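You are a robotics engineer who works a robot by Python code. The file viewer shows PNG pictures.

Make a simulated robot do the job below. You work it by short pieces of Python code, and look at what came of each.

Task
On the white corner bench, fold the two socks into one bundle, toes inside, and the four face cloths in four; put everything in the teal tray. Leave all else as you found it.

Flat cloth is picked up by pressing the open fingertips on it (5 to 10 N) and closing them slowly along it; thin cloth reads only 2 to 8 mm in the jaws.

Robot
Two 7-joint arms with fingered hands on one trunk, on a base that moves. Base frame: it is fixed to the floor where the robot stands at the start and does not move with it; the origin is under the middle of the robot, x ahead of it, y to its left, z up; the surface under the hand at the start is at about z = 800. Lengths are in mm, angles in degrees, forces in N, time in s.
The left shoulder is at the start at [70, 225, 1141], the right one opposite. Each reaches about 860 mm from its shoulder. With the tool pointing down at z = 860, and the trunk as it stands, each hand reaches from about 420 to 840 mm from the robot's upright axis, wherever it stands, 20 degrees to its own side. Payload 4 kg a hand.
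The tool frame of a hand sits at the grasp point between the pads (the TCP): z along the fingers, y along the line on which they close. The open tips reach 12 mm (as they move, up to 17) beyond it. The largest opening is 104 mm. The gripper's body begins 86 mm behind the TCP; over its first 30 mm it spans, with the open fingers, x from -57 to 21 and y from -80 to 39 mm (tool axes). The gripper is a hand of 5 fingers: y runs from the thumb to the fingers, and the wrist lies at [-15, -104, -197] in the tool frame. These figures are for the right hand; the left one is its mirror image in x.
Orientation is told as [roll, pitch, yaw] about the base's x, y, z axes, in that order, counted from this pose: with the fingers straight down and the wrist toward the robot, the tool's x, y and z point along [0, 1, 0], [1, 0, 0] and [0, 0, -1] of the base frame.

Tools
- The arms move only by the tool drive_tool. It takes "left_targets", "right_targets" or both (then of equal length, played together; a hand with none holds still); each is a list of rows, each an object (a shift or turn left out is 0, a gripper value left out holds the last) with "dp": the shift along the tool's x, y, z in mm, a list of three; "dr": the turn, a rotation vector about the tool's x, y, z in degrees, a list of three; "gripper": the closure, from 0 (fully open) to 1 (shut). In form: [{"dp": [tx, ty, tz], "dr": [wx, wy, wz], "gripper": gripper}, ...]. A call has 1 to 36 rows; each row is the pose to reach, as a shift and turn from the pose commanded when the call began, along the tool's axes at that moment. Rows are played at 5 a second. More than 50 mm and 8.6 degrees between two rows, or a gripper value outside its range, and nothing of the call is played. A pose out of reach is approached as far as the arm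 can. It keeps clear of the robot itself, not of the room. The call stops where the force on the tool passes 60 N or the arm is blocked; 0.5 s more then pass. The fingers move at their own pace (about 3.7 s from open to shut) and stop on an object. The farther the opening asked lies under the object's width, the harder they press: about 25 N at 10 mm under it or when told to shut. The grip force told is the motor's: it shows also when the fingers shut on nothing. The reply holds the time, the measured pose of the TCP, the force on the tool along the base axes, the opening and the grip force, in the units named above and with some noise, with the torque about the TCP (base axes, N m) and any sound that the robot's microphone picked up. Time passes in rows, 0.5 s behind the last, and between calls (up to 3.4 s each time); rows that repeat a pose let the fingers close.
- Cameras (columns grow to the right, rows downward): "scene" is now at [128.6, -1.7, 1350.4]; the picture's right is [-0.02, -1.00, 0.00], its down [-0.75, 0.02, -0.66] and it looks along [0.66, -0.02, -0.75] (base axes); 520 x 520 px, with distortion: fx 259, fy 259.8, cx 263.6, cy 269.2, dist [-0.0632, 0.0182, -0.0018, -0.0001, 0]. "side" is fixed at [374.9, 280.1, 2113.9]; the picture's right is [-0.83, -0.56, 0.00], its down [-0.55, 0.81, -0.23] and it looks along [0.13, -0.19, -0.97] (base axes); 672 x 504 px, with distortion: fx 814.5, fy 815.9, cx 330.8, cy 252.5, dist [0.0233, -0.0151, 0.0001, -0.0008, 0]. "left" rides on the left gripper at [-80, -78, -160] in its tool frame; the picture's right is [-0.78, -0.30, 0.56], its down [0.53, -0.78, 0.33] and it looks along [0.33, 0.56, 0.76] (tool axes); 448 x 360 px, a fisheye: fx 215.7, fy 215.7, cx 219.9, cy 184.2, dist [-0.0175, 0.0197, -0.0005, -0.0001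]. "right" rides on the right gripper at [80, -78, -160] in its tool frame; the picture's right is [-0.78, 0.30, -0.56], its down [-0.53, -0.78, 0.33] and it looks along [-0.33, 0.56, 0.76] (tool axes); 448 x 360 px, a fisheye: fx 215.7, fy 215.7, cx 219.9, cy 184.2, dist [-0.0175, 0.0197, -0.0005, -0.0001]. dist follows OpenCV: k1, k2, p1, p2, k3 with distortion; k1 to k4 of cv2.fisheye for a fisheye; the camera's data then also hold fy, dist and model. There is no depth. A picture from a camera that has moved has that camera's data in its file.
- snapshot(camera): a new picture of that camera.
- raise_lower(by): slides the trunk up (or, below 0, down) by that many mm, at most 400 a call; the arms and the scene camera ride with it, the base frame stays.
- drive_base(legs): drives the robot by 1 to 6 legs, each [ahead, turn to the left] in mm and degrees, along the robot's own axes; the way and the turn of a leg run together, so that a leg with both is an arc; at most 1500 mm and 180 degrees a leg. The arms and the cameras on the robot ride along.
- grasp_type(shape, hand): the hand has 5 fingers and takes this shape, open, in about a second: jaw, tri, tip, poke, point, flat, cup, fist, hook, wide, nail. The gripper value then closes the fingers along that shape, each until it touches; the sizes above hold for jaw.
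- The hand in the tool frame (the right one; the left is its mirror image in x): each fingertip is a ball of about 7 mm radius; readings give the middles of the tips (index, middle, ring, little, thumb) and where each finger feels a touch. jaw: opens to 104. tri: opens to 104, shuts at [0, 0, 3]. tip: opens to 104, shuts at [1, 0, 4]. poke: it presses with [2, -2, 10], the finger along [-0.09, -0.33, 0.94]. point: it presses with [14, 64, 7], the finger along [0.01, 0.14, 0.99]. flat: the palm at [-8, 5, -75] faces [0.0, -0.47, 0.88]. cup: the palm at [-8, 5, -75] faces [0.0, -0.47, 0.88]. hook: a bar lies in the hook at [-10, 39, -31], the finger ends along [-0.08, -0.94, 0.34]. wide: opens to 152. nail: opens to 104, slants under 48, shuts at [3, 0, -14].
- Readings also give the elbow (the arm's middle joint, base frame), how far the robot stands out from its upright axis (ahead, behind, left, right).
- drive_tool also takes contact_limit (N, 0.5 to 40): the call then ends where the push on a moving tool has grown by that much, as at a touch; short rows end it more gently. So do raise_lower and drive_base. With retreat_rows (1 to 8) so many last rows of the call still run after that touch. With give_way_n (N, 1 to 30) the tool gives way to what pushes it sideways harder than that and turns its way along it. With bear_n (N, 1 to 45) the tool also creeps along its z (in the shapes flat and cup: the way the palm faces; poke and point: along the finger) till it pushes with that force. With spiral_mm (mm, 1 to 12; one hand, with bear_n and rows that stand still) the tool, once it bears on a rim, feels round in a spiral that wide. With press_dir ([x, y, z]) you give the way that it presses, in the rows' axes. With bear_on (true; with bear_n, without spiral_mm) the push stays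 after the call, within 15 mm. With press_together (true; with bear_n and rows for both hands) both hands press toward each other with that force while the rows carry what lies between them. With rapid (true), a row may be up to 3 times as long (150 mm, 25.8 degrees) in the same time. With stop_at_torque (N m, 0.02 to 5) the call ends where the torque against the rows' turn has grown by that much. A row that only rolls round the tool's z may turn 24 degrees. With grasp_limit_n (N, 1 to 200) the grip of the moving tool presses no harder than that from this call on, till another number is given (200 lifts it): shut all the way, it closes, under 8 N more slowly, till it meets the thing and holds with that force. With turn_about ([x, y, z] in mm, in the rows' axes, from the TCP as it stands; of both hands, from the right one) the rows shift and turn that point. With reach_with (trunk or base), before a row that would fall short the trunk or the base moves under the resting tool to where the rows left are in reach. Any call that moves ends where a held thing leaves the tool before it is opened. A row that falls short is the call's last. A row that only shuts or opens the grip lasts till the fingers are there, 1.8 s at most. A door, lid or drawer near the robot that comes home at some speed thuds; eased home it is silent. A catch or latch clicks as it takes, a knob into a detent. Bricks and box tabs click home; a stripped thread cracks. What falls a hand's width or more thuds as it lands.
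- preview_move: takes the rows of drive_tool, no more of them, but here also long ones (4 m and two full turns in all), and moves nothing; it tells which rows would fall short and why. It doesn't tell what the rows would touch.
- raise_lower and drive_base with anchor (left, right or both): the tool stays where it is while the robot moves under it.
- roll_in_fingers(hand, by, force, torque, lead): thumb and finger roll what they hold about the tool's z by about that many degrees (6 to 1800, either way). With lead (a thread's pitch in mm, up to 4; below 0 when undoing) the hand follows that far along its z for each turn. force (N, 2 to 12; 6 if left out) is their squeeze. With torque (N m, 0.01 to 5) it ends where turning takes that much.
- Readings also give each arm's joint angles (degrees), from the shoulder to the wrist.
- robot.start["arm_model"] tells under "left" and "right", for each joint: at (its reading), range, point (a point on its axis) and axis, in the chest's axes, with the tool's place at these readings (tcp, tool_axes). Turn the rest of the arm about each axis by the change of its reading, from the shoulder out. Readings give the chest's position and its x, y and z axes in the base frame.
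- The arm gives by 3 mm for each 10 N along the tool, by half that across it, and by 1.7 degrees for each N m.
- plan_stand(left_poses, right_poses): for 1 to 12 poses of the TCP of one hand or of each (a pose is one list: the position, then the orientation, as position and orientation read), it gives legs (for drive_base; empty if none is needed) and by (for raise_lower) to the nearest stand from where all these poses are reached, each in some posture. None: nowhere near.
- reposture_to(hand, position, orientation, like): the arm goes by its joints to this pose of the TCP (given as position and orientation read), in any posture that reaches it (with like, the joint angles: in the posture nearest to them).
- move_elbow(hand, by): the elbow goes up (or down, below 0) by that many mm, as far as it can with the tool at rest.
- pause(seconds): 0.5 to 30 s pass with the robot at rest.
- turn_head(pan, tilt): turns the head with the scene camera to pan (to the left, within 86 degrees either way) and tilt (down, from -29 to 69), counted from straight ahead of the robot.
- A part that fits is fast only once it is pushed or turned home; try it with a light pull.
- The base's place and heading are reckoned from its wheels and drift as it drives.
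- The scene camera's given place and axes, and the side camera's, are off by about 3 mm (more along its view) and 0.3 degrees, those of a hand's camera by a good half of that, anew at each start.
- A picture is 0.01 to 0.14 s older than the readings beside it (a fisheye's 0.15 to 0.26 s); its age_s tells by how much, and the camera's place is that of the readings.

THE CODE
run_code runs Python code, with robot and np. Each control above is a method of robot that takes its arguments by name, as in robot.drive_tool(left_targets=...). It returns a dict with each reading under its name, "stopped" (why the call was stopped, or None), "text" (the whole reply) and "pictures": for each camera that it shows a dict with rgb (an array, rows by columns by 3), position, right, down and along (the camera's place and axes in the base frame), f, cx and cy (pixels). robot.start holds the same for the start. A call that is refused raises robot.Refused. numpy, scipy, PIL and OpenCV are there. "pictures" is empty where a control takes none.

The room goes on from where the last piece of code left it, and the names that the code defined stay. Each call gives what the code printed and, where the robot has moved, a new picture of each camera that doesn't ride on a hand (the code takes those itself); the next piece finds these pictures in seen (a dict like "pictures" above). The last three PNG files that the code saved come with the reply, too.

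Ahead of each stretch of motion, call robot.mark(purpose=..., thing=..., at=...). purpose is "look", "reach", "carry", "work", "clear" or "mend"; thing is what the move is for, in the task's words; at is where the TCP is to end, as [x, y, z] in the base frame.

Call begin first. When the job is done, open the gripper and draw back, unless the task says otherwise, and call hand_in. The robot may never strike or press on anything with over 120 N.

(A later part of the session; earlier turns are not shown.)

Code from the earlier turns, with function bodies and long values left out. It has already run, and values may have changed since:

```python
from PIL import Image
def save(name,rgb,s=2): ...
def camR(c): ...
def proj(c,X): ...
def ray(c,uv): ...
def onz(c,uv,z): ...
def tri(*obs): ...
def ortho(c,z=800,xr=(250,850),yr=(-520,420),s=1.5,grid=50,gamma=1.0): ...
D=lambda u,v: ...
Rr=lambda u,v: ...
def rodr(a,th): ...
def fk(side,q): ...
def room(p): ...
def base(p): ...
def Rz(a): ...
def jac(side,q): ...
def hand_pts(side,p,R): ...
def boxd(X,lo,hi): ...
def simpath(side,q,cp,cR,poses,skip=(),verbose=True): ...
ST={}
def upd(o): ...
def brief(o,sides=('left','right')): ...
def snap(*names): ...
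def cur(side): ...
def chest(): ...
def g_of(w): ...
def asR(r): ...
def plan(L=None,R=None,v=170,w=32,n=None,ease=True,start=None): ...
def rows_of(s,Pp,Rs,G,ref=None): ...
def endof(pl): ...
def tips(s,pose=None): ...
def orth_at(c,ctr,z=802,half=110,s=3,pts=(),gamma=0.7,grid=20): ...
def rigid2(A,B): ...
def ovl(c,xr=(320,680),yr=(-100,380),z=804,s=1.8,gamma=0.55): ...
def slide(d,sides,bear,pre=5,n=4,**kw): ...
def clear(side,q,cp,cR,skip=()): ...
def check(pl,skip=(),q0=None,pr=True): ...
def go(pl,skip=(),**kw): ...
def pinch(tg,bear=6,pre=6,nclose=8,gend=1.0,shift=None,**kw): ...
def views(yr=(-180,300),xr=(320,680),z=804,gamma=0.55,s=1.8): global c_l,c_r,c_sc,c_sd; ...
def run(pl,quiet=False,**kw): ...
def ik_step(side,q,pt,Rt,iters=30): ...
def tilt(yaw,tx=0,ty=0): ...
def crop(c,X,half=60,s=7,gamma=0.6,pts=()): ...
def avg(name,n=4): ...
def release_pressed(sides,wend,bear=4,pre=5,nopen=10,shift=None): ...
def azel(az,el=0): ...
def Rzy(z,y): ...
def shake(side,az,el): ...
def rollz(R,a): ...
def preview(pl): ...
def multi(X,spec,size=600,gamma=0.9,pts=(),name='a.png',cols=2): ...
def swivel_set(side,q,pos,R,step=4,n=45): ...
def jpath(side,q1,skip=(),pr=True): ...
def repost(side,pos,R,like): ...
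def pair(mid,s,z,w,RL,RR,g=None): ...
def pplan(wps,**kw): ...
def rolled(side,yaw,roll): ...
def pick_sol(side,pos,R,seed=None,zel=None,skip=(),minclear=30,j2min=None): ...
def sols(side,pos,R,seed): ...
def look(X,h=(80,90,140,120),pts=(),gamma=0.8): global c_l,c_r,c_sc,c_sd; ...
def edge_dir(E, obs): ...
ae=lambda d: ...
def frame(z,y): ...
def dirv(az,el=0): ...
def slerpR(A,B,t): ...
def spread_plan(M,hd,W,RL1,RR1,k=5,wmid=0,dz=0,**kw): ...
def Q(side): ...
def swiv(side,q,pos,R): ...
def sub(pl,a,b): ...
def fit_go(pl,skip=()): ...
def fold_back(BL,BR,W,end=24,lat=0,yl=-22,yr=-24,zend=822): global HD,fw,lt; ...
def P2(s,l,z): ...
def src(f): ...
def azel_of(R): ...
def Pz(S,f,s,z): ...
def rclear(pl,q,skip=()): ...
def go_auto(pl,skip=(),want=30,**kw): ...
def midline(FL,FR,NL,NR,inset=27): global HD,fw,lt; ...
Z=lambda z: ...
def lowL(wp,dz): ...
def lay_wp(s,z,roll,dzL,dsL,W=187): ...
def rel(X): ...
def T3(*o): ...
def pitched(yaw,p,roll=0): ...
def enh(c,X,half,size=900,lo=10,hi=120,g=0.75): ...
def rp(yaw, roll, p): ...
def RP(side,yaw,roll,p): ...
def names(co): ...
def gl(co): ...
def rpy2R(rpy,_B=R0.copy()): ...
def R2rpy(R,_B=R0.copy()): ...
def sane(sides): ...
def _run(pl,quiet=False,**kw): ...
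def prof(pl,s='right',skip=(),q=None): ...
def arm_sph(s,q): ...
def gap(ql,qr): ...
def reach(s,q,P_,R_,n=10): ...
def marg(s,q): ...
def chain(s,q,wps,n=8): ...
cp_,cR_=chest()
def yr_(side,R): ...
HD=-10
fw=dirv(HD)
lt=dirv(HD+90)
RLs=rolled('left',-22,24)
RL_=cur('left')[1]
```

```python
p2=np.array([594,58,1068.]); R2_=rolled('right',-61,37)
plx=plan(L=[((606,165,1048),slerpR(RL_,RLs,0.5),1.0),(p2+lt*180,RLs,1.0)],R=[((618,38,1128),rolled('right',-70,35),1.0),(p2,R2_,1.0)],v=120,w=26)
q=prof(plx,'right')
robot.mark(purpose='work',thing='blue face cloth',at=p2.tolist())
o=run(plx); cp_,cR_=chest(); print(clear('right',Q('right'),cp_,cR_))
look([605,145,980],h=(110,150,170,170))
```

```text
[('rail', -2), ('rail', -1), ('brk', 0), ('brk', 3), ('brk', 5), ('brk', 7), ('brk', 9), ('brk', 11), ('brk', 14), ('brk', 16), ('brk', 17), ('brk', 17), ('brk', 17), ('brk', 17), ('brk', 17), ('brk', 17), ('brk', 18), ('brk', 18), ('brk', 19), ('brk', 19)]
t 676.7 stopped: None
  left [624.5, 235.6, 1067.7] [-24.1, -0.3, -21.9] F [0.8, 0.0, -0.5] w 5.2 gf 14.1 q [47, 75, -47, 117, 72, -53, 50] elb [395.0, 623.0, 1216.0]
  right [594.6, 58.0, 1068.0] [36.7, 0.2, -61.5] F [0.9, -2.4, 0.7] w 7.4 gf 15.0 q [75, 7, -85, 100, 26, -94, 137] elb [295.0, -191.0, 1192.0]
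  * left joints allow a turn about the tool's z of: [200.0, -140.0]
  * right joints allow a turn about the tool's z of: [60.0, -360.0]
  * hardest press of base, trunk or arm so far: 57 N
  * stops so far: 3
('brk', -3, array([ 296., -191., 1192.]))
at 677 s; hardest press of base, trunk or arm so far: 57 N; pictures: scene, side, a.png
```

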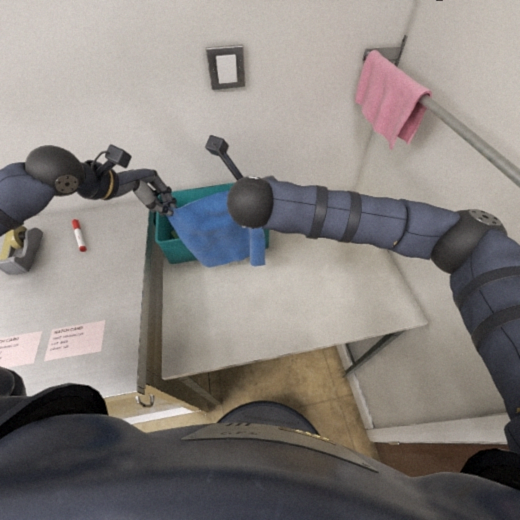

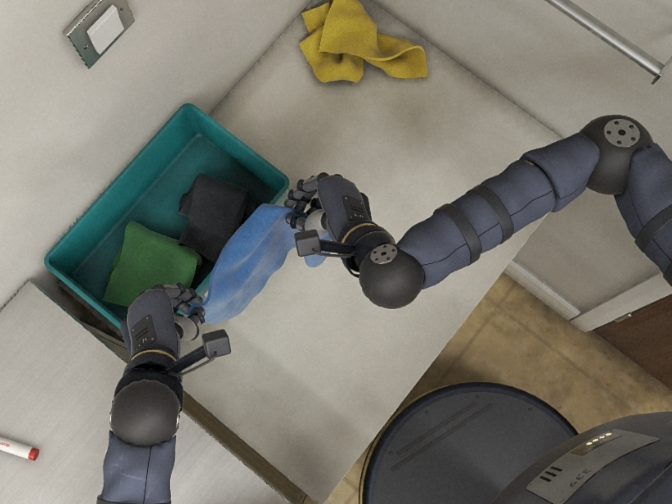

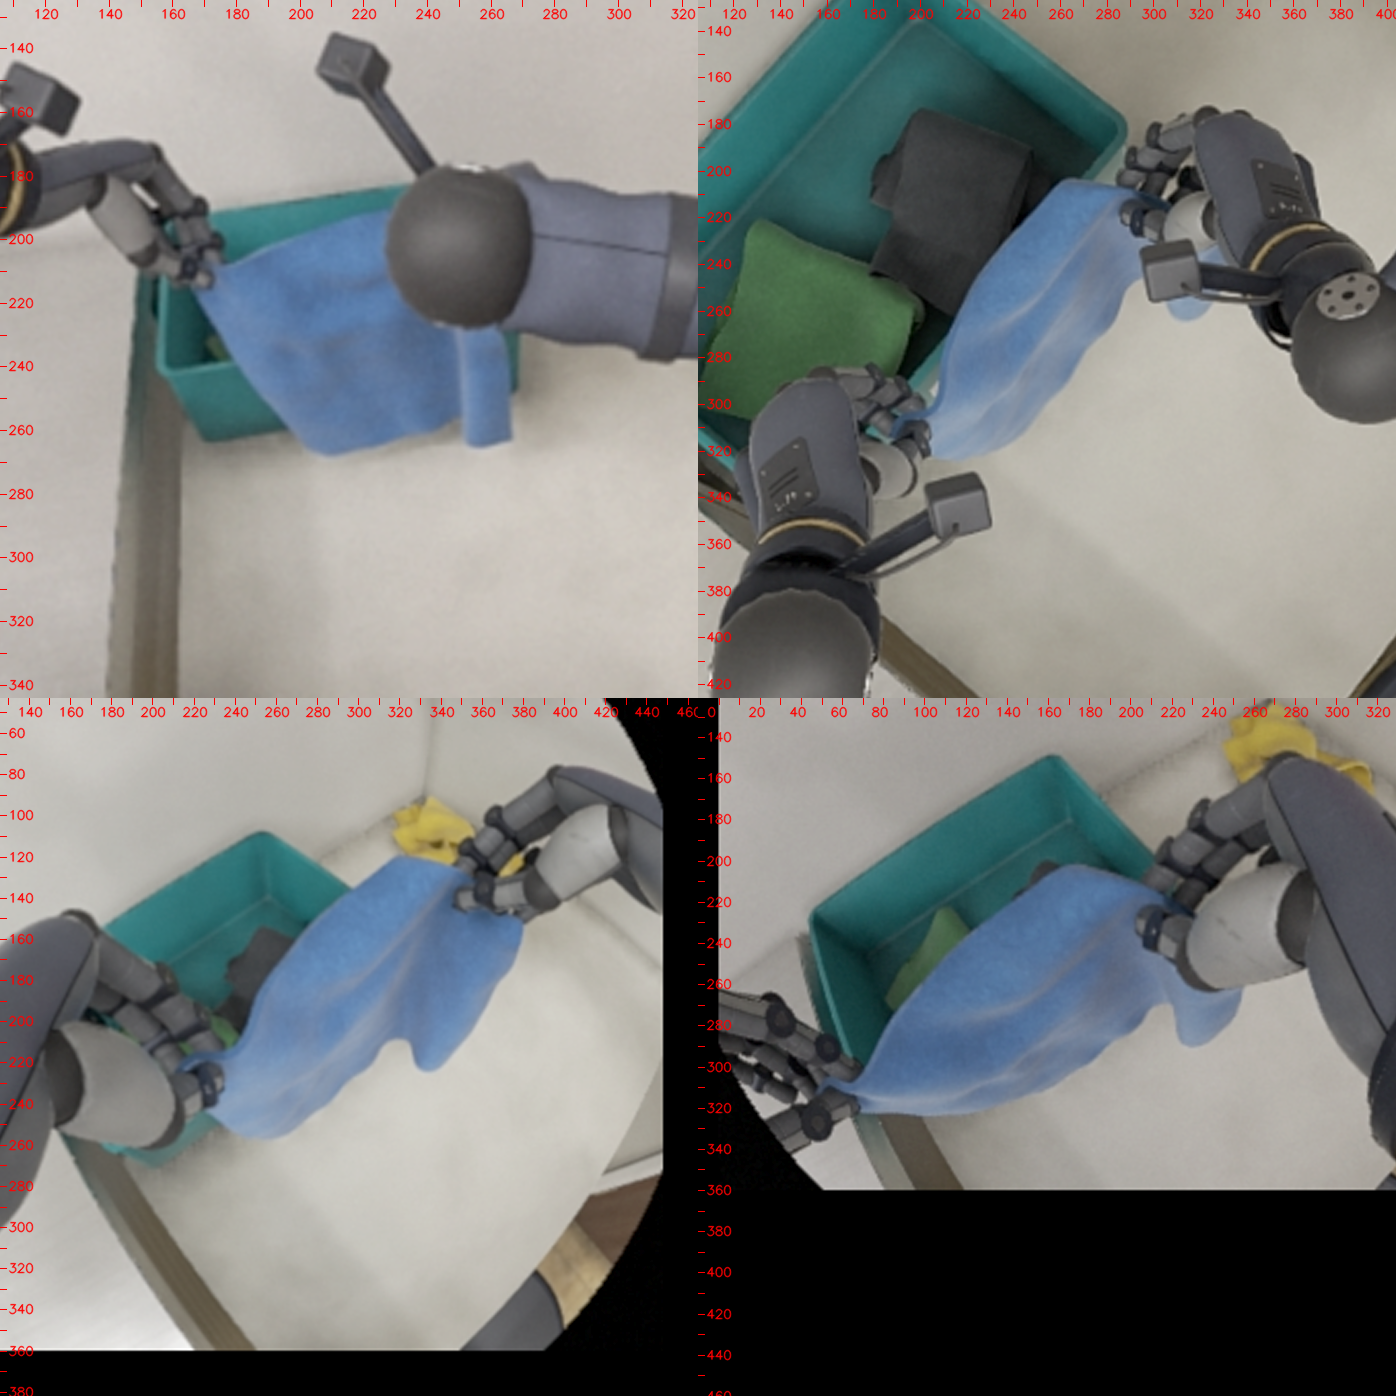

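```python
o=upd(robot.move_elbow(hand='right',by=-135.)); brief(o,('right',)); cp_,cR_=chest(); print(clear('right',Q('right'),cp_,cR_))
M0=np.array([600,128,0.]); W_=182
def layplan(M0,W_,pre=[],yl=(-22,-22),yr=(-22,-5),rl=(22,5),rr=(26,6),dz=0,s0=0,**kw):
    S=[(18,1058,0),(0,1040,0.1),(-42,1020,0.25),(-94,976,0.45),(-150,912,0.7),(-193,853,0.9),(-202,829,1)]
    wps=list(pre)+[pair(M0,s+s0,z+(dz*(1-f)),W_,rolled('left',yl[0]+(yl[1]-yl[0])*f,rl[0]+(rl[1]-rl[0])*f),rolled('right',yr[0]+(yr[1]-yr[0])*f,rr[0]+(rr[1]-rr[0])*f),1.0) for s,z,f in S[s0_:]]
    return pplan(wps,**kw)
s0_=0
pl1=pplan([pair(M0,8,1075,W_,rolled('left',-20,22),rolled('right',-18,24),1.0)],v=100,w=26)
r=check(pl1)
```

```text
t 678.8 stopped: None
  right [594.5, 58.3, 1068.3] [36.7, 0.0, -61.4] F [0.5, -1.6, -0.7] w 7.4 gf 14.9 q [48, -3, -56, 100, -4, -100, 106] elb [253.0, -114.0, 1060.0]
  * hardest press of base, trunk or arm so far: 57 N
  * stops so far: 3
('brk', 147, array([ 253., -113., 1060.]))
left rows 11 maxerr 0.0 q [50, 71, -47, 118, 66, -60, 56] elb [ 412.  606. 1204.] worst ('trayF', 141, 0) min|j6| 53
right rows 11 maxerr 0.1 q [56, 9, -51, 97, 34, -83, 63] elb [ 251. -190. 1099.] worst ('brk', 68, 10) min|j6| 83
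hands gap min 93 at 0 OK
at 679 s; hardest press of base, trunk or arm so far: 57 N; pictures: scene, side
```

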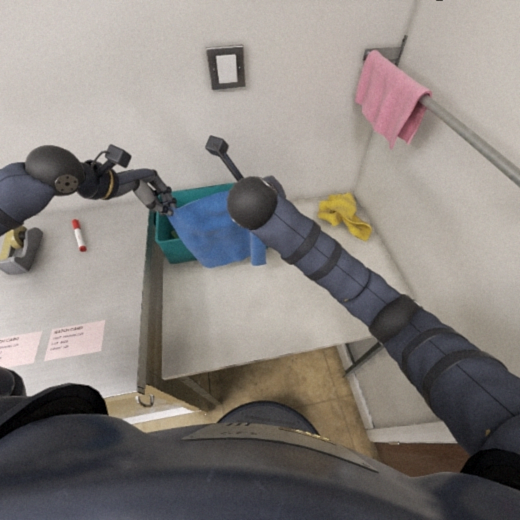

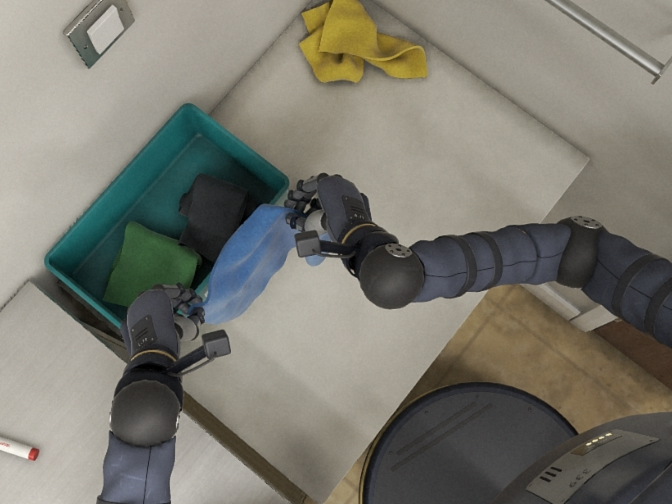

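```python
M0=np.array([594,106,0.]); W_=184
pl1=pplan([pair(M0,14,1072,W_,rolled('left',-20,20),rolled('right',-14,22),1.0)],v=100,w=28)
robot.mark(purpose='work',thing='blue face cloth',at=pl1['right'][0][-1].round().tolist())
o=go(pl1)
look([605,105,960],h=(100,150,170,170))
```

```text
left rows 11 maxerr 0.1 q [52, 65, -49, 118, 61, -65, 58] elb [ 429.  584. 1191.] worst ('trayF', 141, 0) min|j6| 53
right rows 11 maxerr 0.1 q [57, 12, -51, 96, 38, -81, 57] elb [ 245. -206. 1105.] worst ('brk', 52, 10) min|j6| 81
hands gap min 93 at 0 OK
t 681.6 stopped: None
  left [624.2, 193.5, 1072.2] [-19.8, 0.2, -19.8] F [1.3, 1.7, -0.1] w 4.8 gf 13.4 q [54, 66, -51, 118, 62, -64, 59] elb [430.0, 584.0, 1195.0]
  right [591.5, 12.4, 1071.5] [22.4, -0.1, -13.8] F [0.9, -1.4, -1.3] w 7.0 gf 15.0 q [58, 14, -53, 96, 40, -79, 59] elb [244.0, -216.0, 1113.0]
  * left joints allow a turn about the tool's z of: [200.0, -130.0]
  * right joints allow a turn about the tool's z of: [130.0, -130.0]
  * hardest press of base, trunk or arm so far: 57 N
  * stops so far: 3
at 682 s; hardest press of base, trunk or arm so far: 57 N; pictures: scene, side, a.png
```

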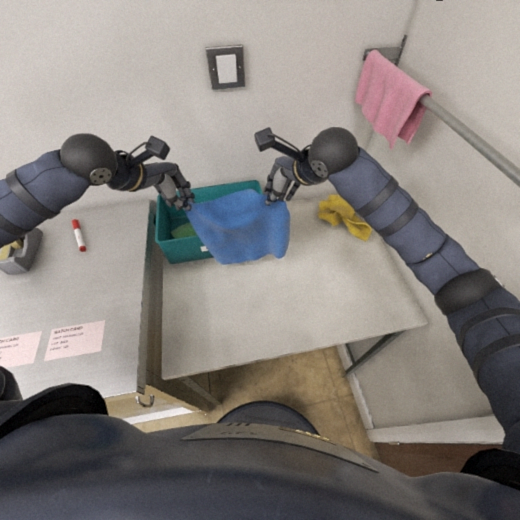

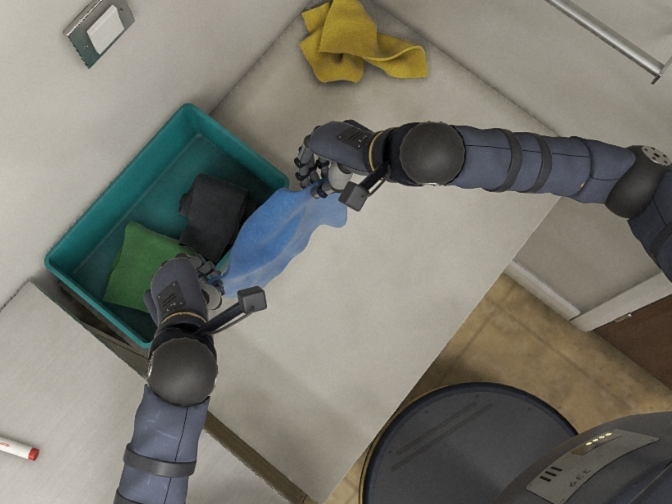

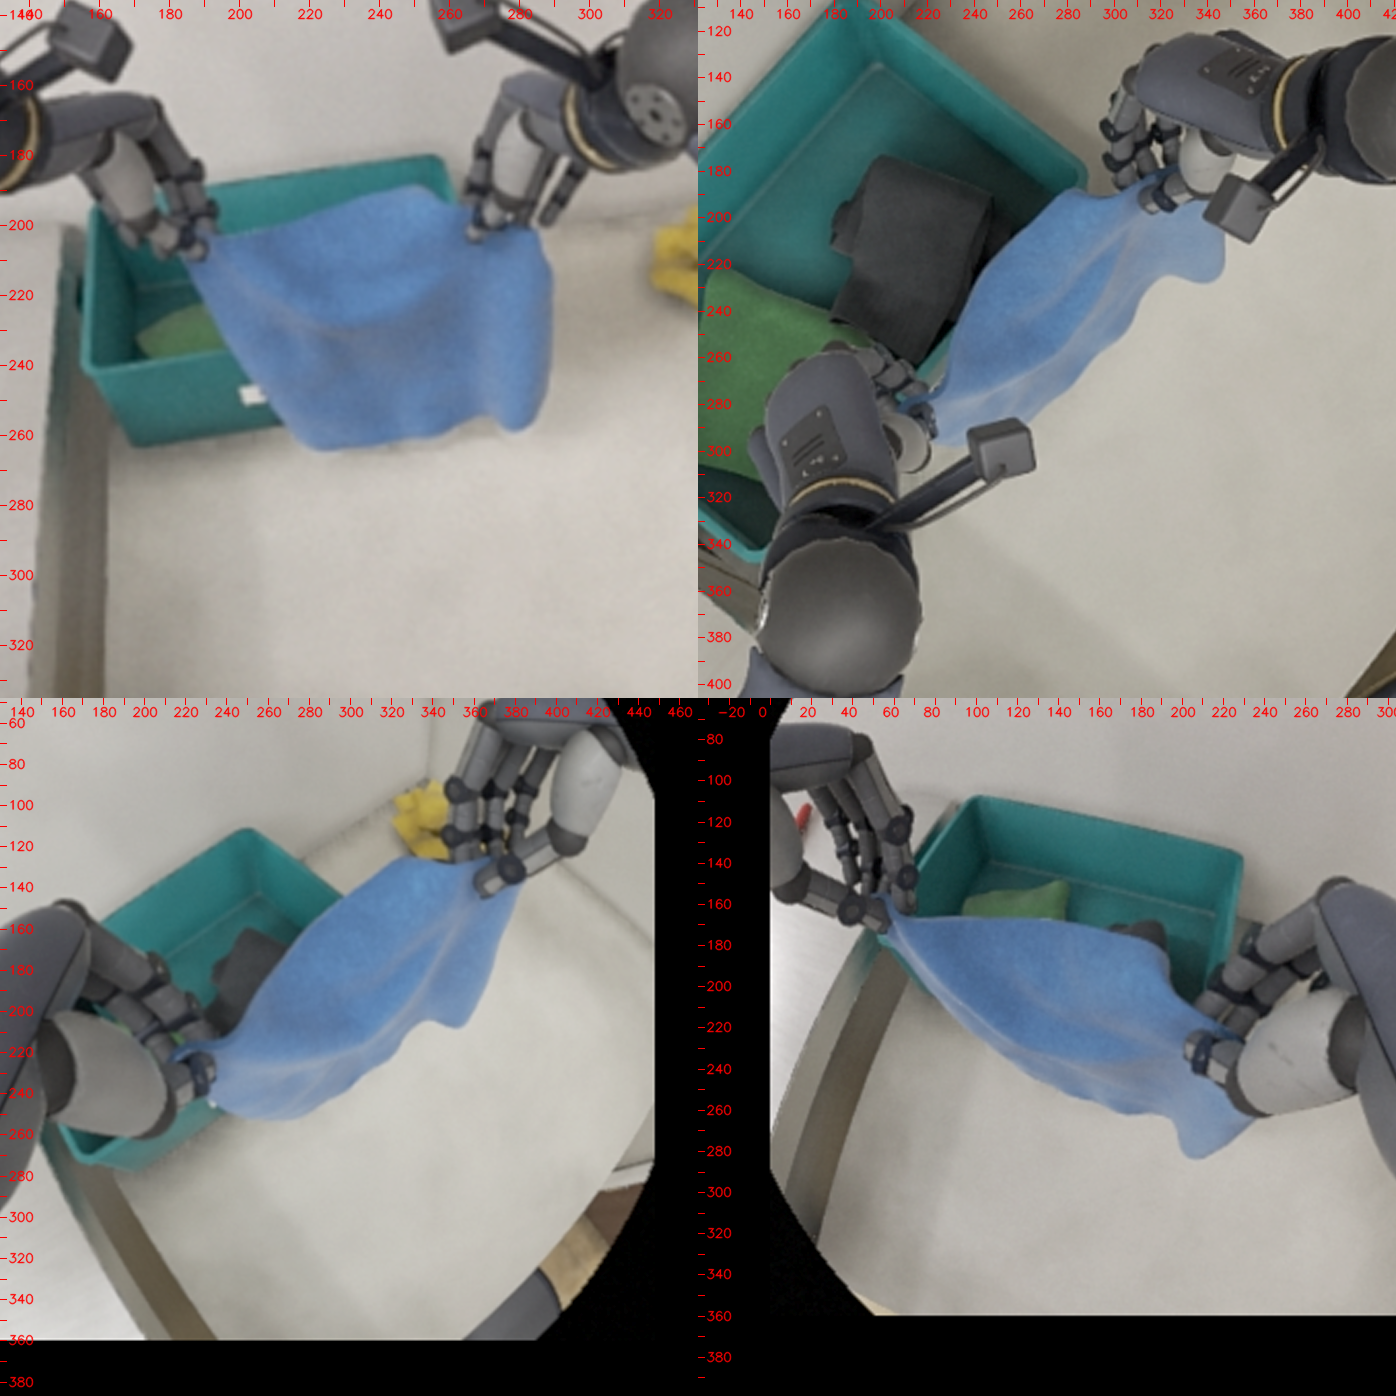

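```python
s0_=1
for yr in [(-14,-8),(-18,-18),(-22,-25)]:
    pl2=layplan(M0,181,yl=(-20,-22),yr=yr,rl=(20,5),rr=(22,6),v=115)
    print(yr); r=check(pl2)
print(pl2['right'][0][-1],pl2['left'][0][-1])
```

```text
(-14, -8)
left rows 17 maxerr 0.1 q [16, 60, -74, 134, -6, -68, 89] elb [ 357.  598. 1102.] worst ('counter', 69, 16) min|j6| 62
right rows 17 maxerr 0.1 q [30, 27, -79, 117, 2, -76, 71] elb [  97. -226. 1011.] worst ('wallR', 30, 10) min|j6| 76
hands gap min 15 at 16 OK
(-18, -18)
left rows 17 maxerr 0.1 q [16, 60, -74, 134, -6, -68, 89] elb [ 357.  598. 1102.] worst ('counter', 69, 16) min|j6| 62
right rows 17 maxerr 0.1 q [30, 24, -81, 116, -2, -84, 81] elb [ 107. -214. 1006.] worst ('wallR', 40, 10) min|j6| 79
hands gap min 5 at 16 OK
(-22, -25)
left rows 17 maxerr 0.1 q [16, 60, -74, 134, -6, -68, 89] elb [ 357.  598. 1102.] worst ('counter', 69, 16) min|j6| 62
right rows 17 maxerr 0.2 q [30, 22, -82, 116, -4, -89, 87] elb [ 115. -205. 1003.] worst ('brk', 48, 0) min|j6| 79
hands gap min 3 at 16 NOT OK
[379.35367381  51.95183024 829.        ] [410.78399397 230.20203354 829.        ]
at 682 s; hardest press of base, trunk or arm so far: 57 N; pictures: none, as the robot has not moved
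```

```python
pl2=layplan(M0,181,yl=(-20,-22),yr=(-14,-8),rl=(20,11),rr=(22,7),v=115)
robot.mark(purpose='work',thing='blue face cloth',at=pl2['right'][0][-1].round().tolist())
o=go(pl2)
views(yr=(-100,330),xr=(320,690),z=804,gamma=0.85,s=2.1)
```

```text
left rows 17 maxerr 0.1 q [13, 64, -71, 133, -7, -59, 92] elb [ 350.  613. 1116.] worst ('counter', 56, 16) min|j6| 59
right rows 17 maxerr 0.1 q [29, 27, -79, 117, 2, -75, 71] elb [  94. -227. 1010.] worst ('wallR', 29, 10) min|j6| 75
hands gap min 36 at 16 OK
t 686.0 stopped: None
  left [410.7, 230.2, 828.7] [-11.2, -0.1, -21.8] F [0.8, 0.2, -0.1] w 4.8 gf 14.3 q [12, 64, -69, 133, -7, -59, 92] elb [346.0, 614.0, 1115.0]
  right [378.6, 51.6, 829.3] [6.8, 0.0, -8.2] F [2.0, -1.1, 0.7] w 7.0 gf 15.3 q [28, 27, -78, 117, 2, -75, 70] elb [92.0, -226.0, 1009.0]
  * left joints allow a turn about the tool's z of: [60.0, -70.0]
  * right joints allow a turn about the tool's z of: [60.0, -70.0]
  * hardest press of base, trunk or arm so far: 57 N
  * stops so far: 3
at 686 s; hardest press of base, trunk or arm so far: 57 N; pictures: scene, side, hands.png, o1.png
```

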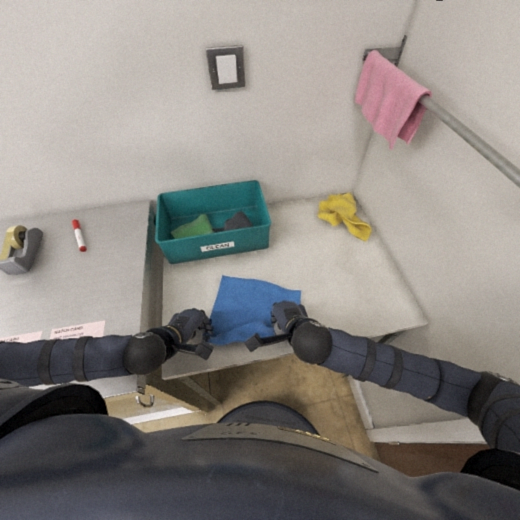

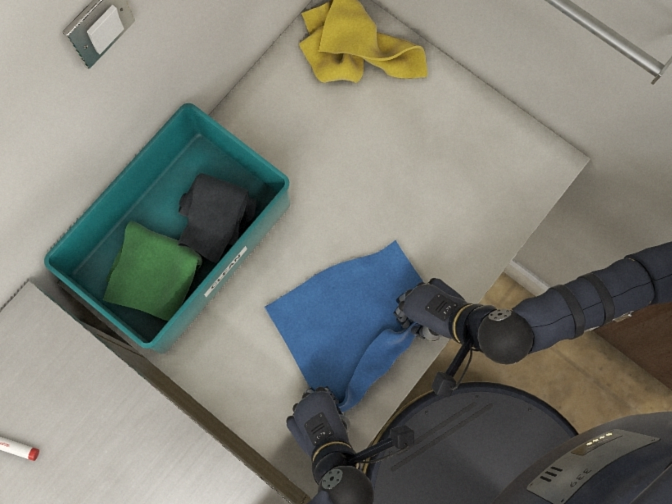

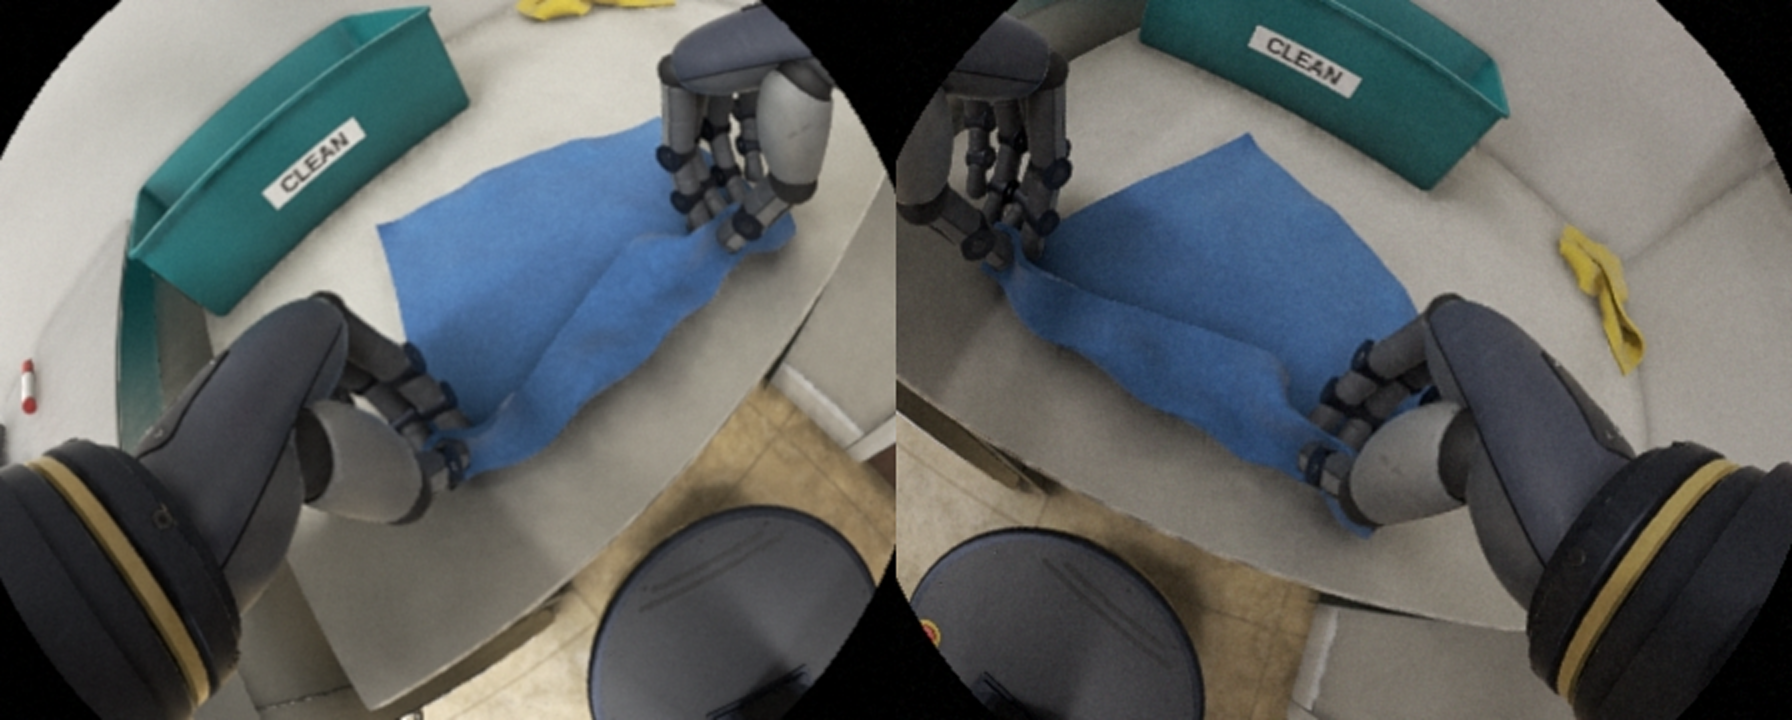

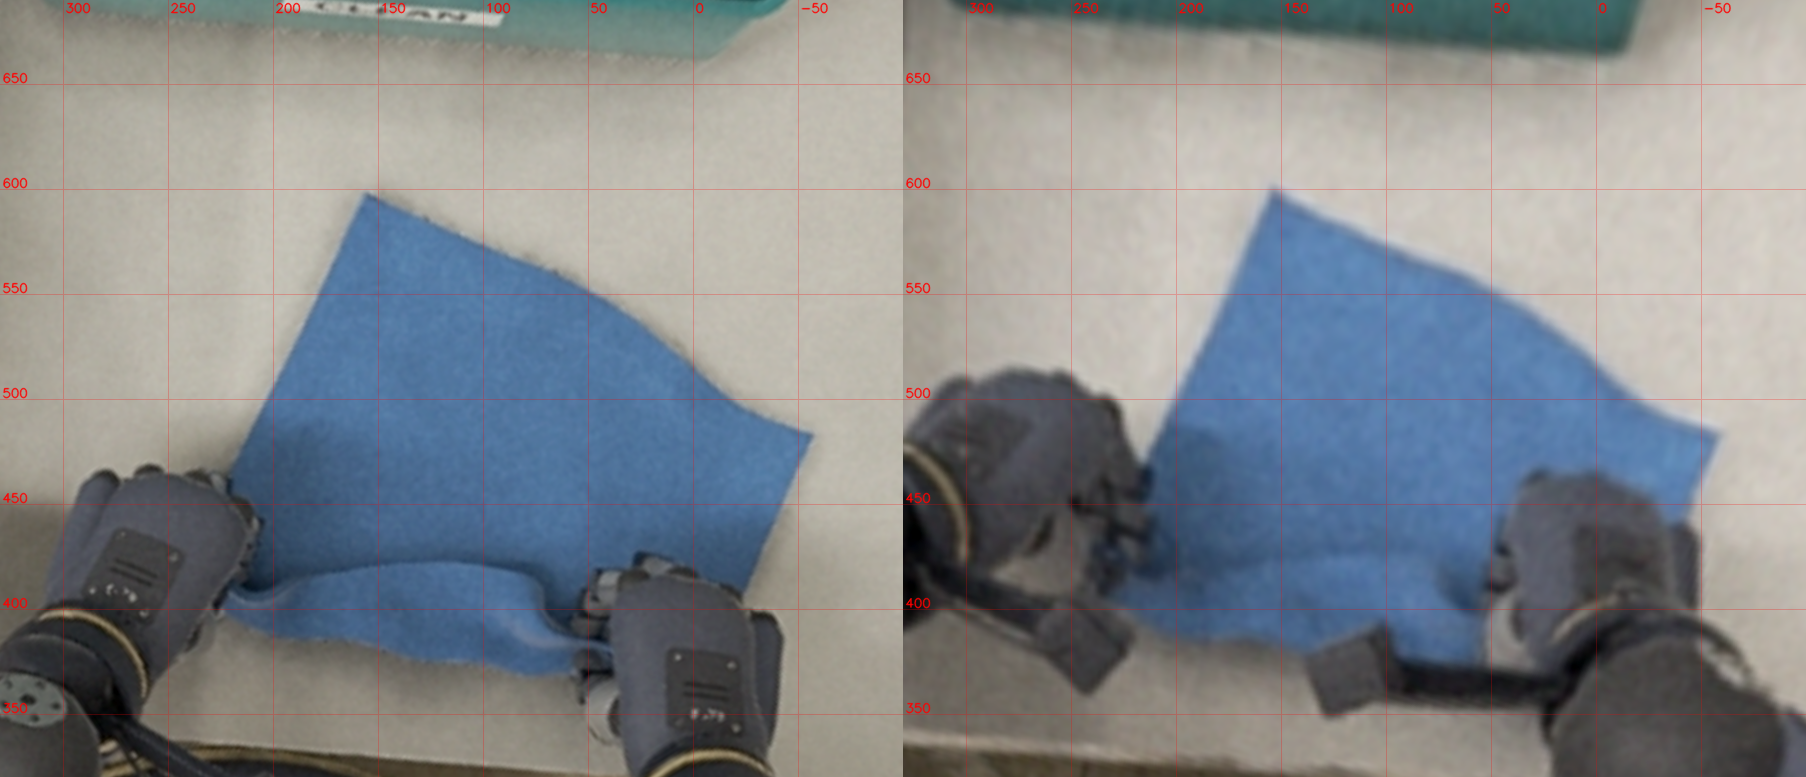

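```python
pL_,RL_=cur('left'); pR_,RR_=cur('right'); dl=dirv(-24); dr=dirv(-18)
plx=plan(L=[(pL_-dl*22-Z(4),RL_,1.0),(pL_-dl*42-Z(4),RL_,g_of(16)),(pL_-dl*62-Z(2),RL_,g_of(30))],
         R=[(pR_-dr*8-Z(4),RR_,1.0),(pR_-dr*32-Z(4),RR_,g_of(18)),(pR_-dr*60-Z(3),RR_,g_of(30))],n=11,ease=False)
preview(plx)
robot.mark(purpose='clear',thing='blue face cloth',at=plx['right'][0][-1].round().tolist())
o=go(plx)
views(yr=(-100,330),xr=(260,640),z=804,gamma=0.85,s=2.1)
```

```text
preview: every row is in reach
left rows 11 maxerr 0.2 q [3, 66, -72, 137, -20, -61, 99] elb [ 324.  631. 1124.] worst ('counter', 39, 9) min|j6| 59
right rows 11 maxerr 0.1 q [23, 29, -82, 124, -7, -79, 74] elb [  59. -222.  999.] worst ('wallR', 35, 0) min|j6| 75
hands gap min 41 at 0 OK
t 688.6 stopped: None
  left [354.1, 256.7, 827.2] [-11.2, -0.1, -21.8] F [1.6, -0.2, -0.2] w 28.1 gf 0.0 q [2, 67, -71, 138, -20, -61, 98] elb [323.0, 633.0, 1125.0]
  right [321.2, 70.3, 826.1] [6.9, 0.0, -8.2] F [2.9, -1.8, -0.7] w 28.1 gf 0.1 q [23, 29, -82, 124, -6, -79, 74] elb [60.0, -223.0, 999.0]
  * left joints allow a turn about the tool's z of: [60.0, -90.0]
  * right joints allow a turn about the tool's z of: [70.0, -90.0]
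  * hardest press of base, trunk or arm so far: 57 N
  * stops so far: 3
at 689 s; hardest press of base, trunk or arm so far: 57 N; pictures: scene, side, hands.png, o1.png
```

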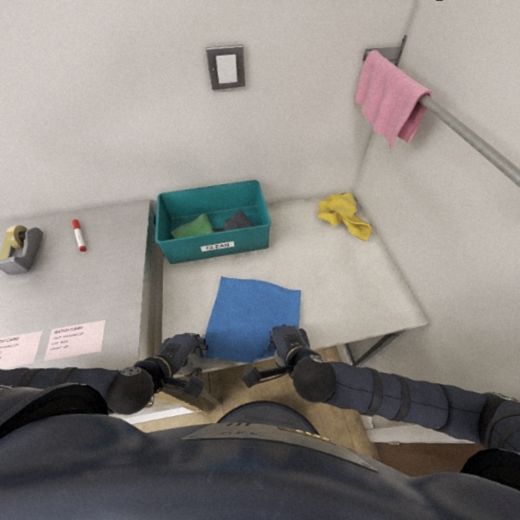

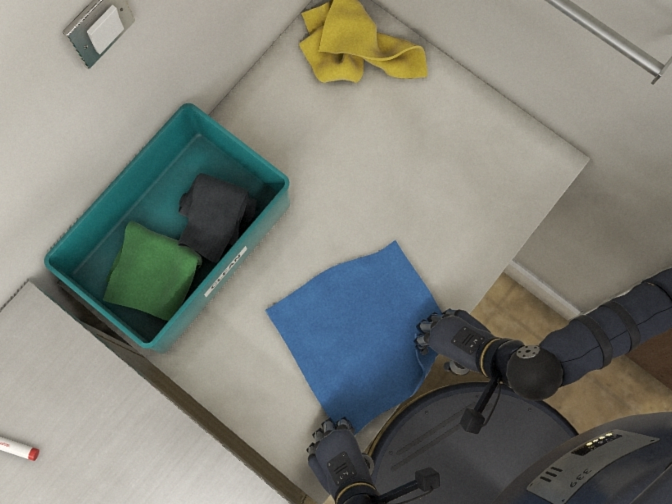

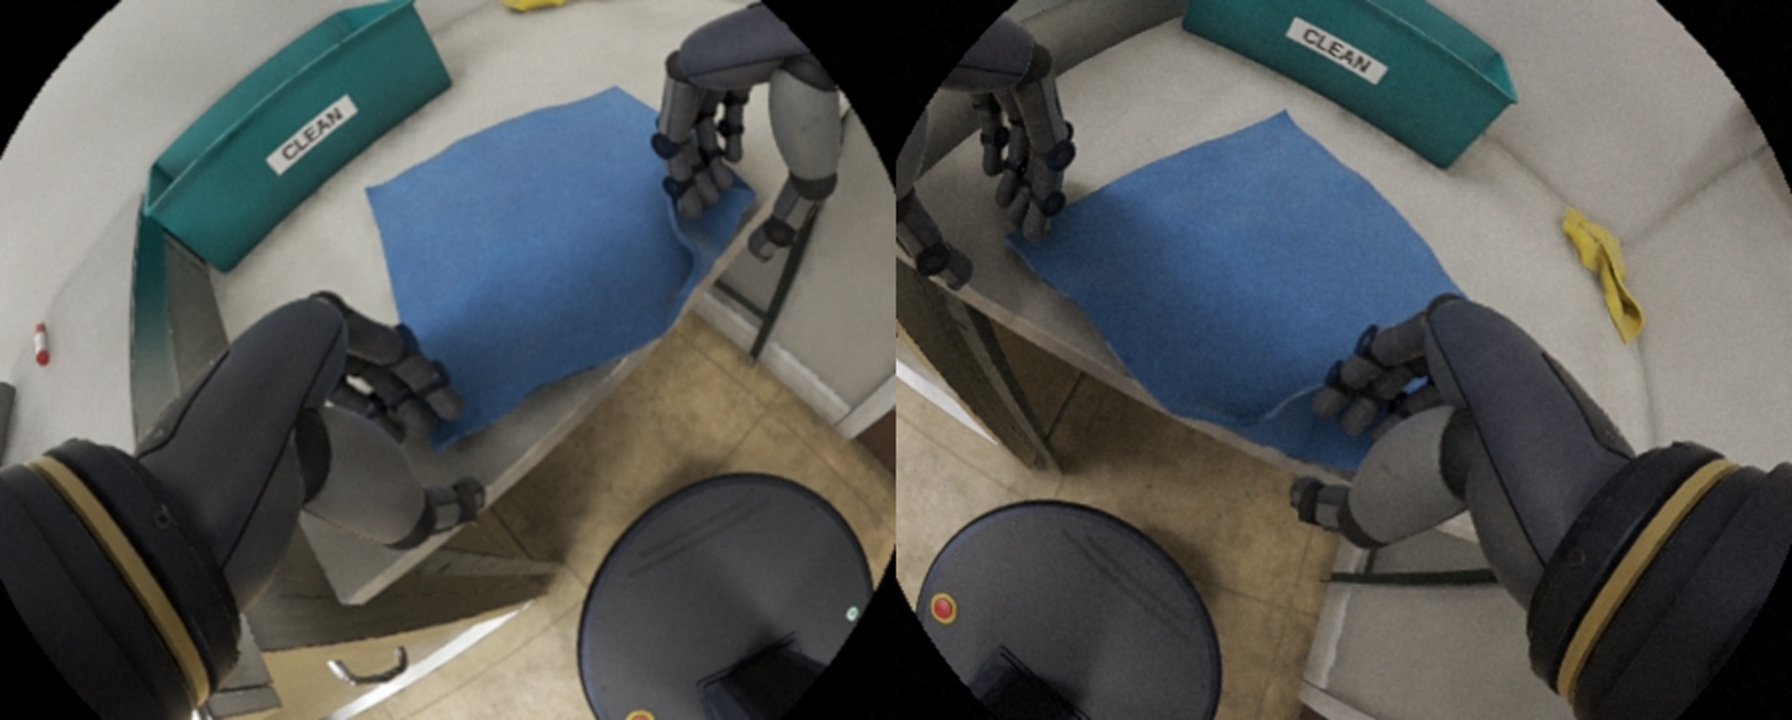

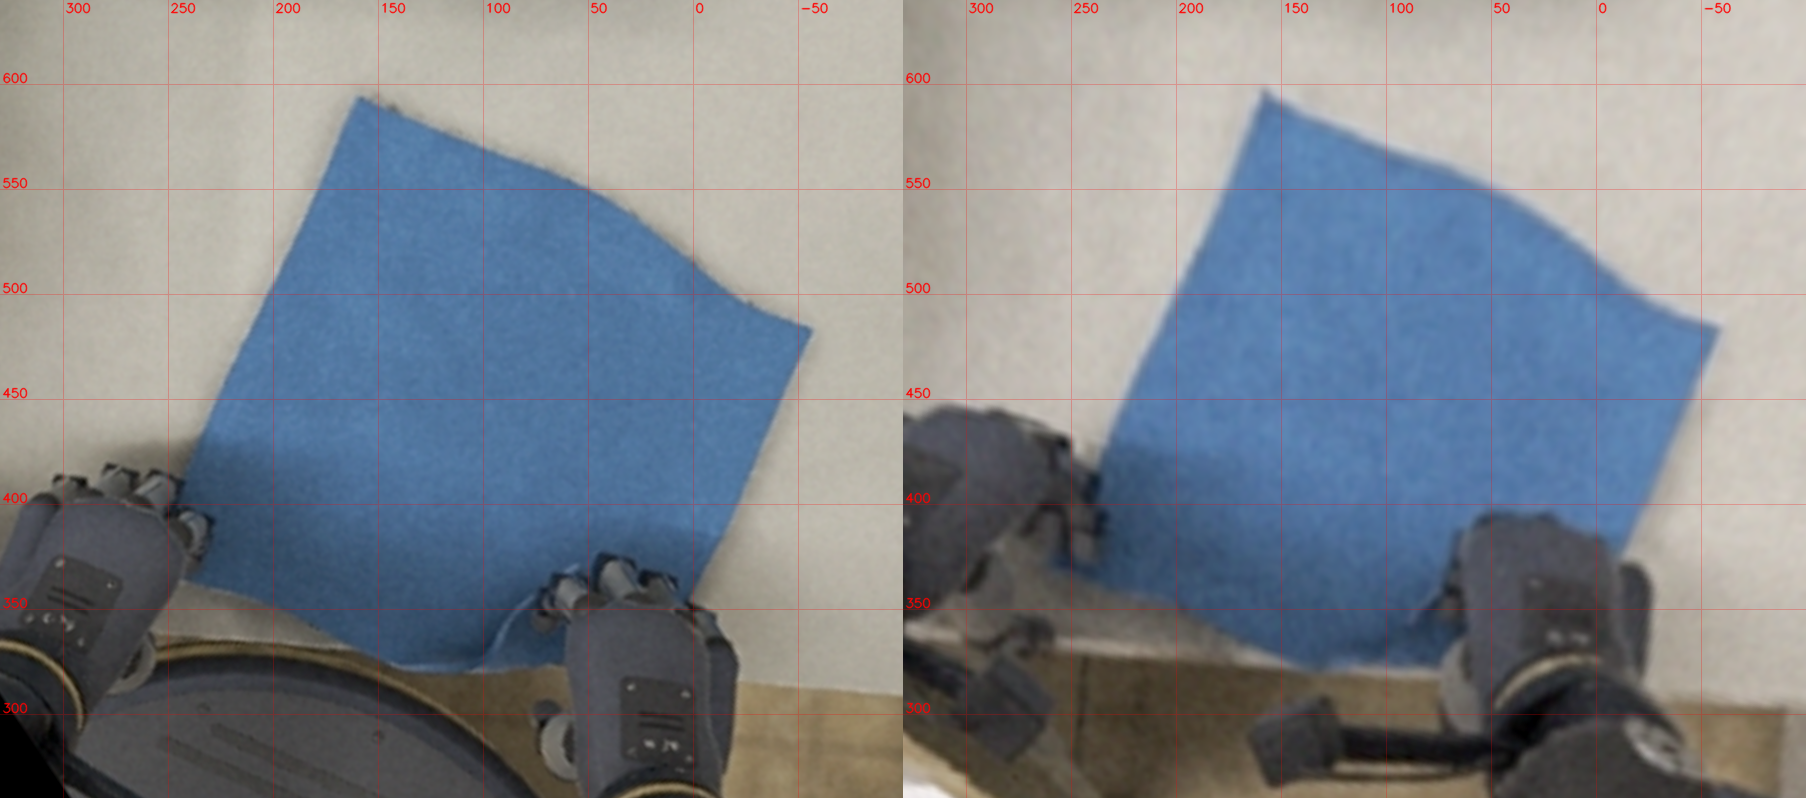

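```python
c_sc,c_sd,c_l,c_r=avg('scene'),avg('side'),avg('left'),avg('right')
X=[345,50,812]
a=enh(c_l,X,45,800,10,150,0.9); b=enh(c_r,X,55,800,10,150,0.9); c=enh(c_sd,X,45,800,10,150,0.9); d=enh(c_sc,X,30,800,10,150,0.9)
Image.fromarray(np.vstack([np.hstack([a,b]),np.hstack([c,d])])).save('a.png')
print(tips('right').round(), ST.get('right_touch'))
print(onz(c_r,(55.5,119),803), onz(c_l,(218,225),803))
```

```text
[[344.  74. 823.]
 [341.  55. 821.]
 [339.  40. 823.]
 [339.  22. 833.]
 [298.  73. 823.]] None
[369.0799734  263.14010578 803.        ] [371.78967689 263.73773356 803.        ]
at 689 s; hardest press of base, trunk or arm so far: 57 N; pictures: a.png
```

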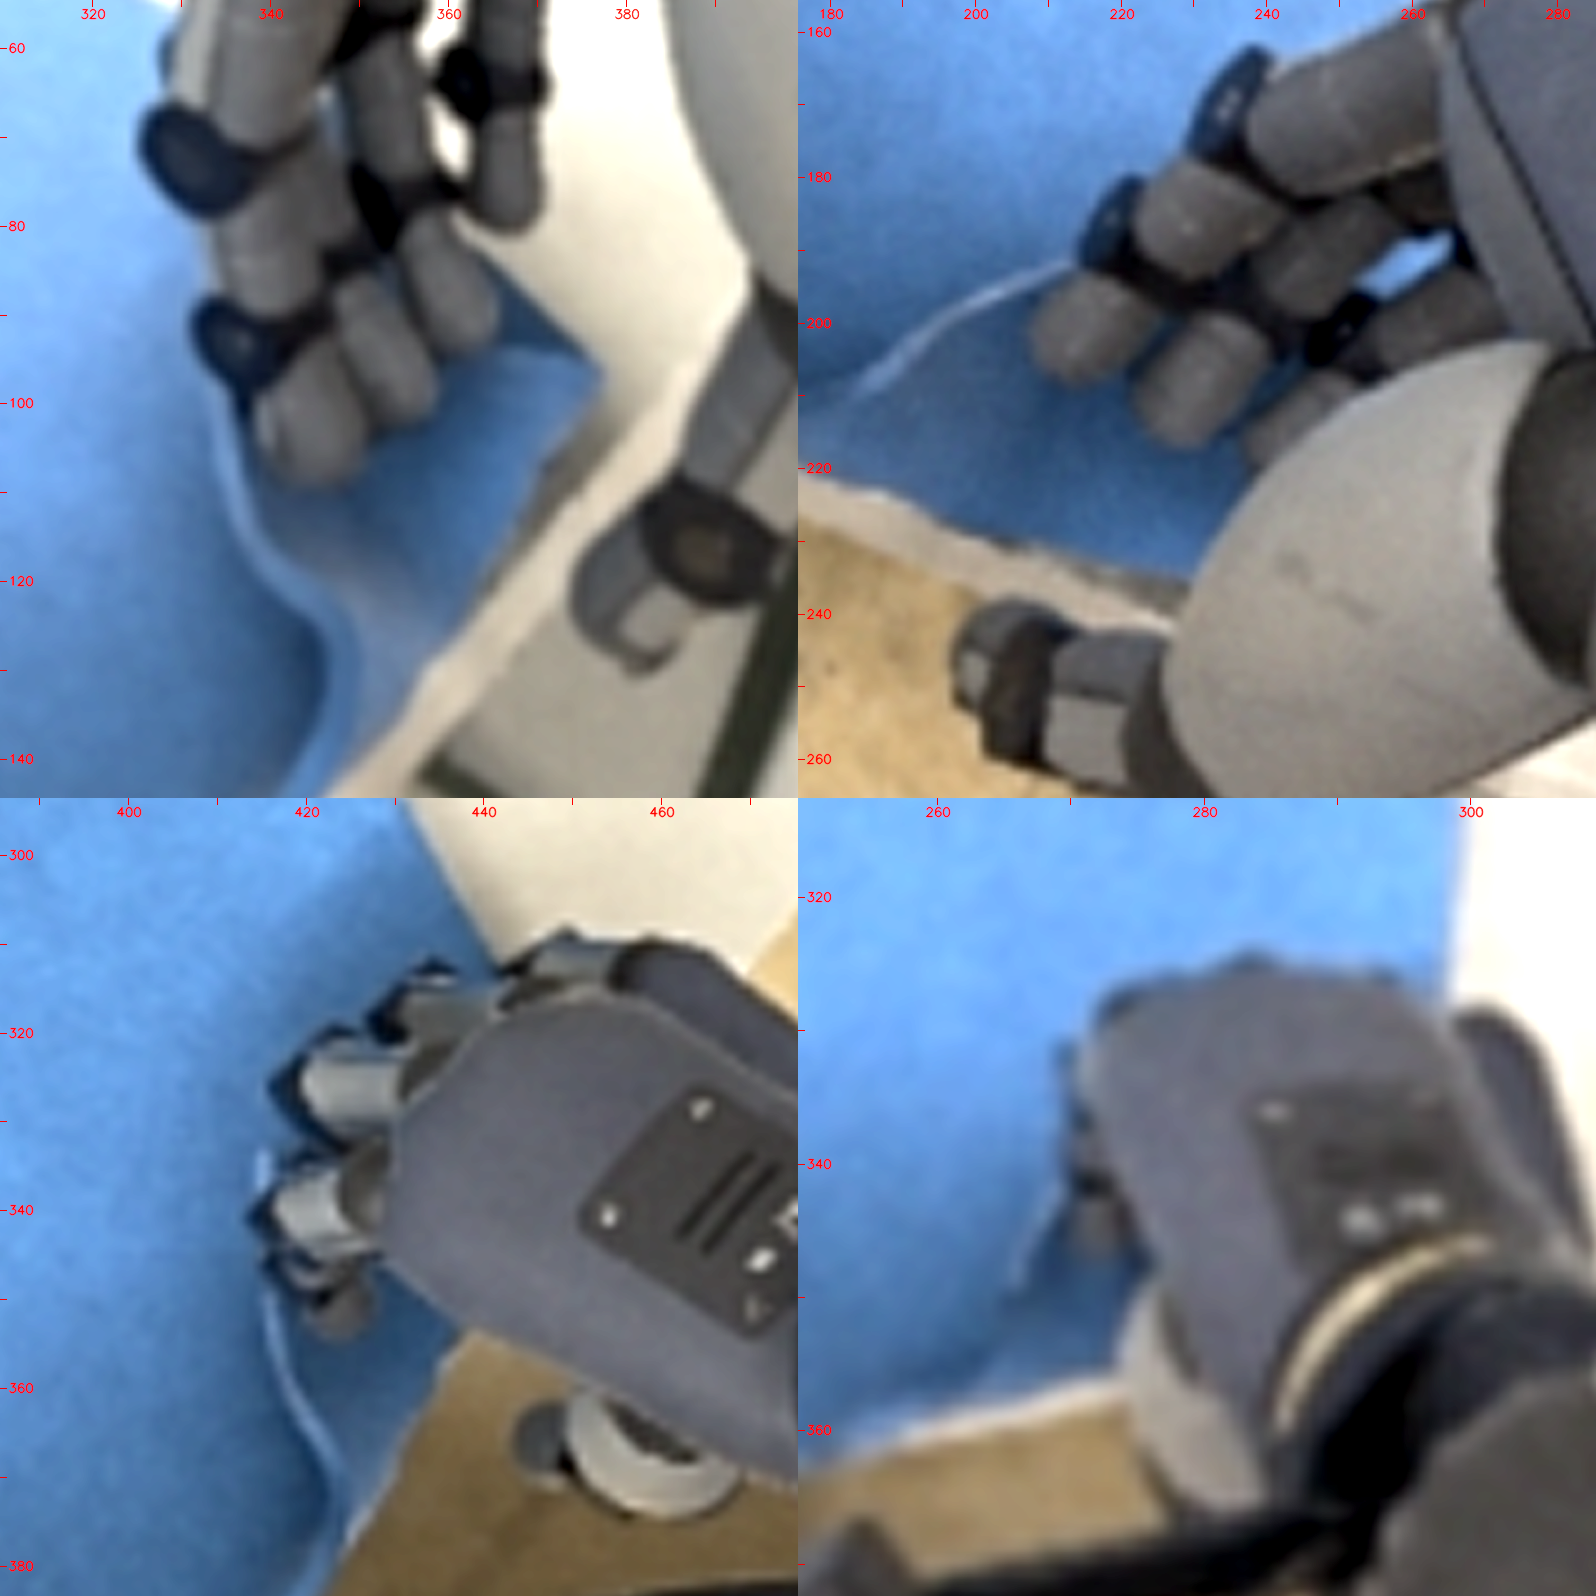

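```python
FL,FR,NL=np.array([594,159.]),np.array([483,-57.]),np.array([370,263.]); NR=FR+NL-FL
mL,mR=midline(FL,FR,NL,NR); print(HD,mL,mR)
pL_,RL_=cur('left'); pR_,RR_=cur('right')
RLm=rolled('left',HD-9,5); RRm=rolled('right',HD+9,5)
plx=plan(L=[(pL_+[8,-3,28],RL_,g_of(38)),(mL-fw*45+lt*14+Z(868),slerpR(RL_,RLm,0.7),g_of(48))],
         R=[(pR_+[-8,2,32],RR_,g_of(36)),(pR_+[-4,-6,78],slerpR(RR_,RRm,0.4),g_of(46))],v=90)
robot.mark(purpose='reach',thing='blue face cloth',at=(mR+Z(815)).round().tolist())
o=go(plx)
views(yr=(-100,330),xr=(260,640),z=804,gamma=0.85,s=2.1)
```

```text
-27.19812794850911 [469.6591406  186.98535469   0.        ] [383.3408594   19.01464531   0.        ]
left rows 8 maxerr 0.1 q [20, 66, -67, 135, 8, -59, 75] elb [ 367.  611. 1132.] worst ('counter', 43, 0) min|j6| 59
right rows 8 maxerr 0.1 q [26, 26, -78, 135, -2, -96, 72] elb [  83. -216. 1000.] worst ('wallR', 35, 0) min|j6| 80
hands gap min 41 at 3 OK
t 690.6 stopped: None
  left [435.9, 218.4, 867.2] [-7.1, 0.0, -32.2] F [0.2, 1.3, -0.4] w 46.6 gf 0.2 q [21, 66, -68, 135, 8, -59, 76] elb [369.0, 609.0, 1133.0]
  right [318.3, 64.5, 904.4] [6.1, -0.1, -12.0] F [-0.5, -0.6, -2.1] w 44.8 gf 0.1 q [26, 26, -78, 135, -2, -96, 72] elb [83.0, -215.0, 1000.0]
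  * left joints allow a turn about the tool's z of: [40.0, -60.0]
  * right joints allow a turn about the tool's z of: [50.0, -290.0]
  * hardest press of base, trunk or arm so far: 57 N
  * stops so far: 3
at 691 s; hardest press of base, trunk or arm so far: 57 N; pictures: scene, side, hands.png, o1.png
```

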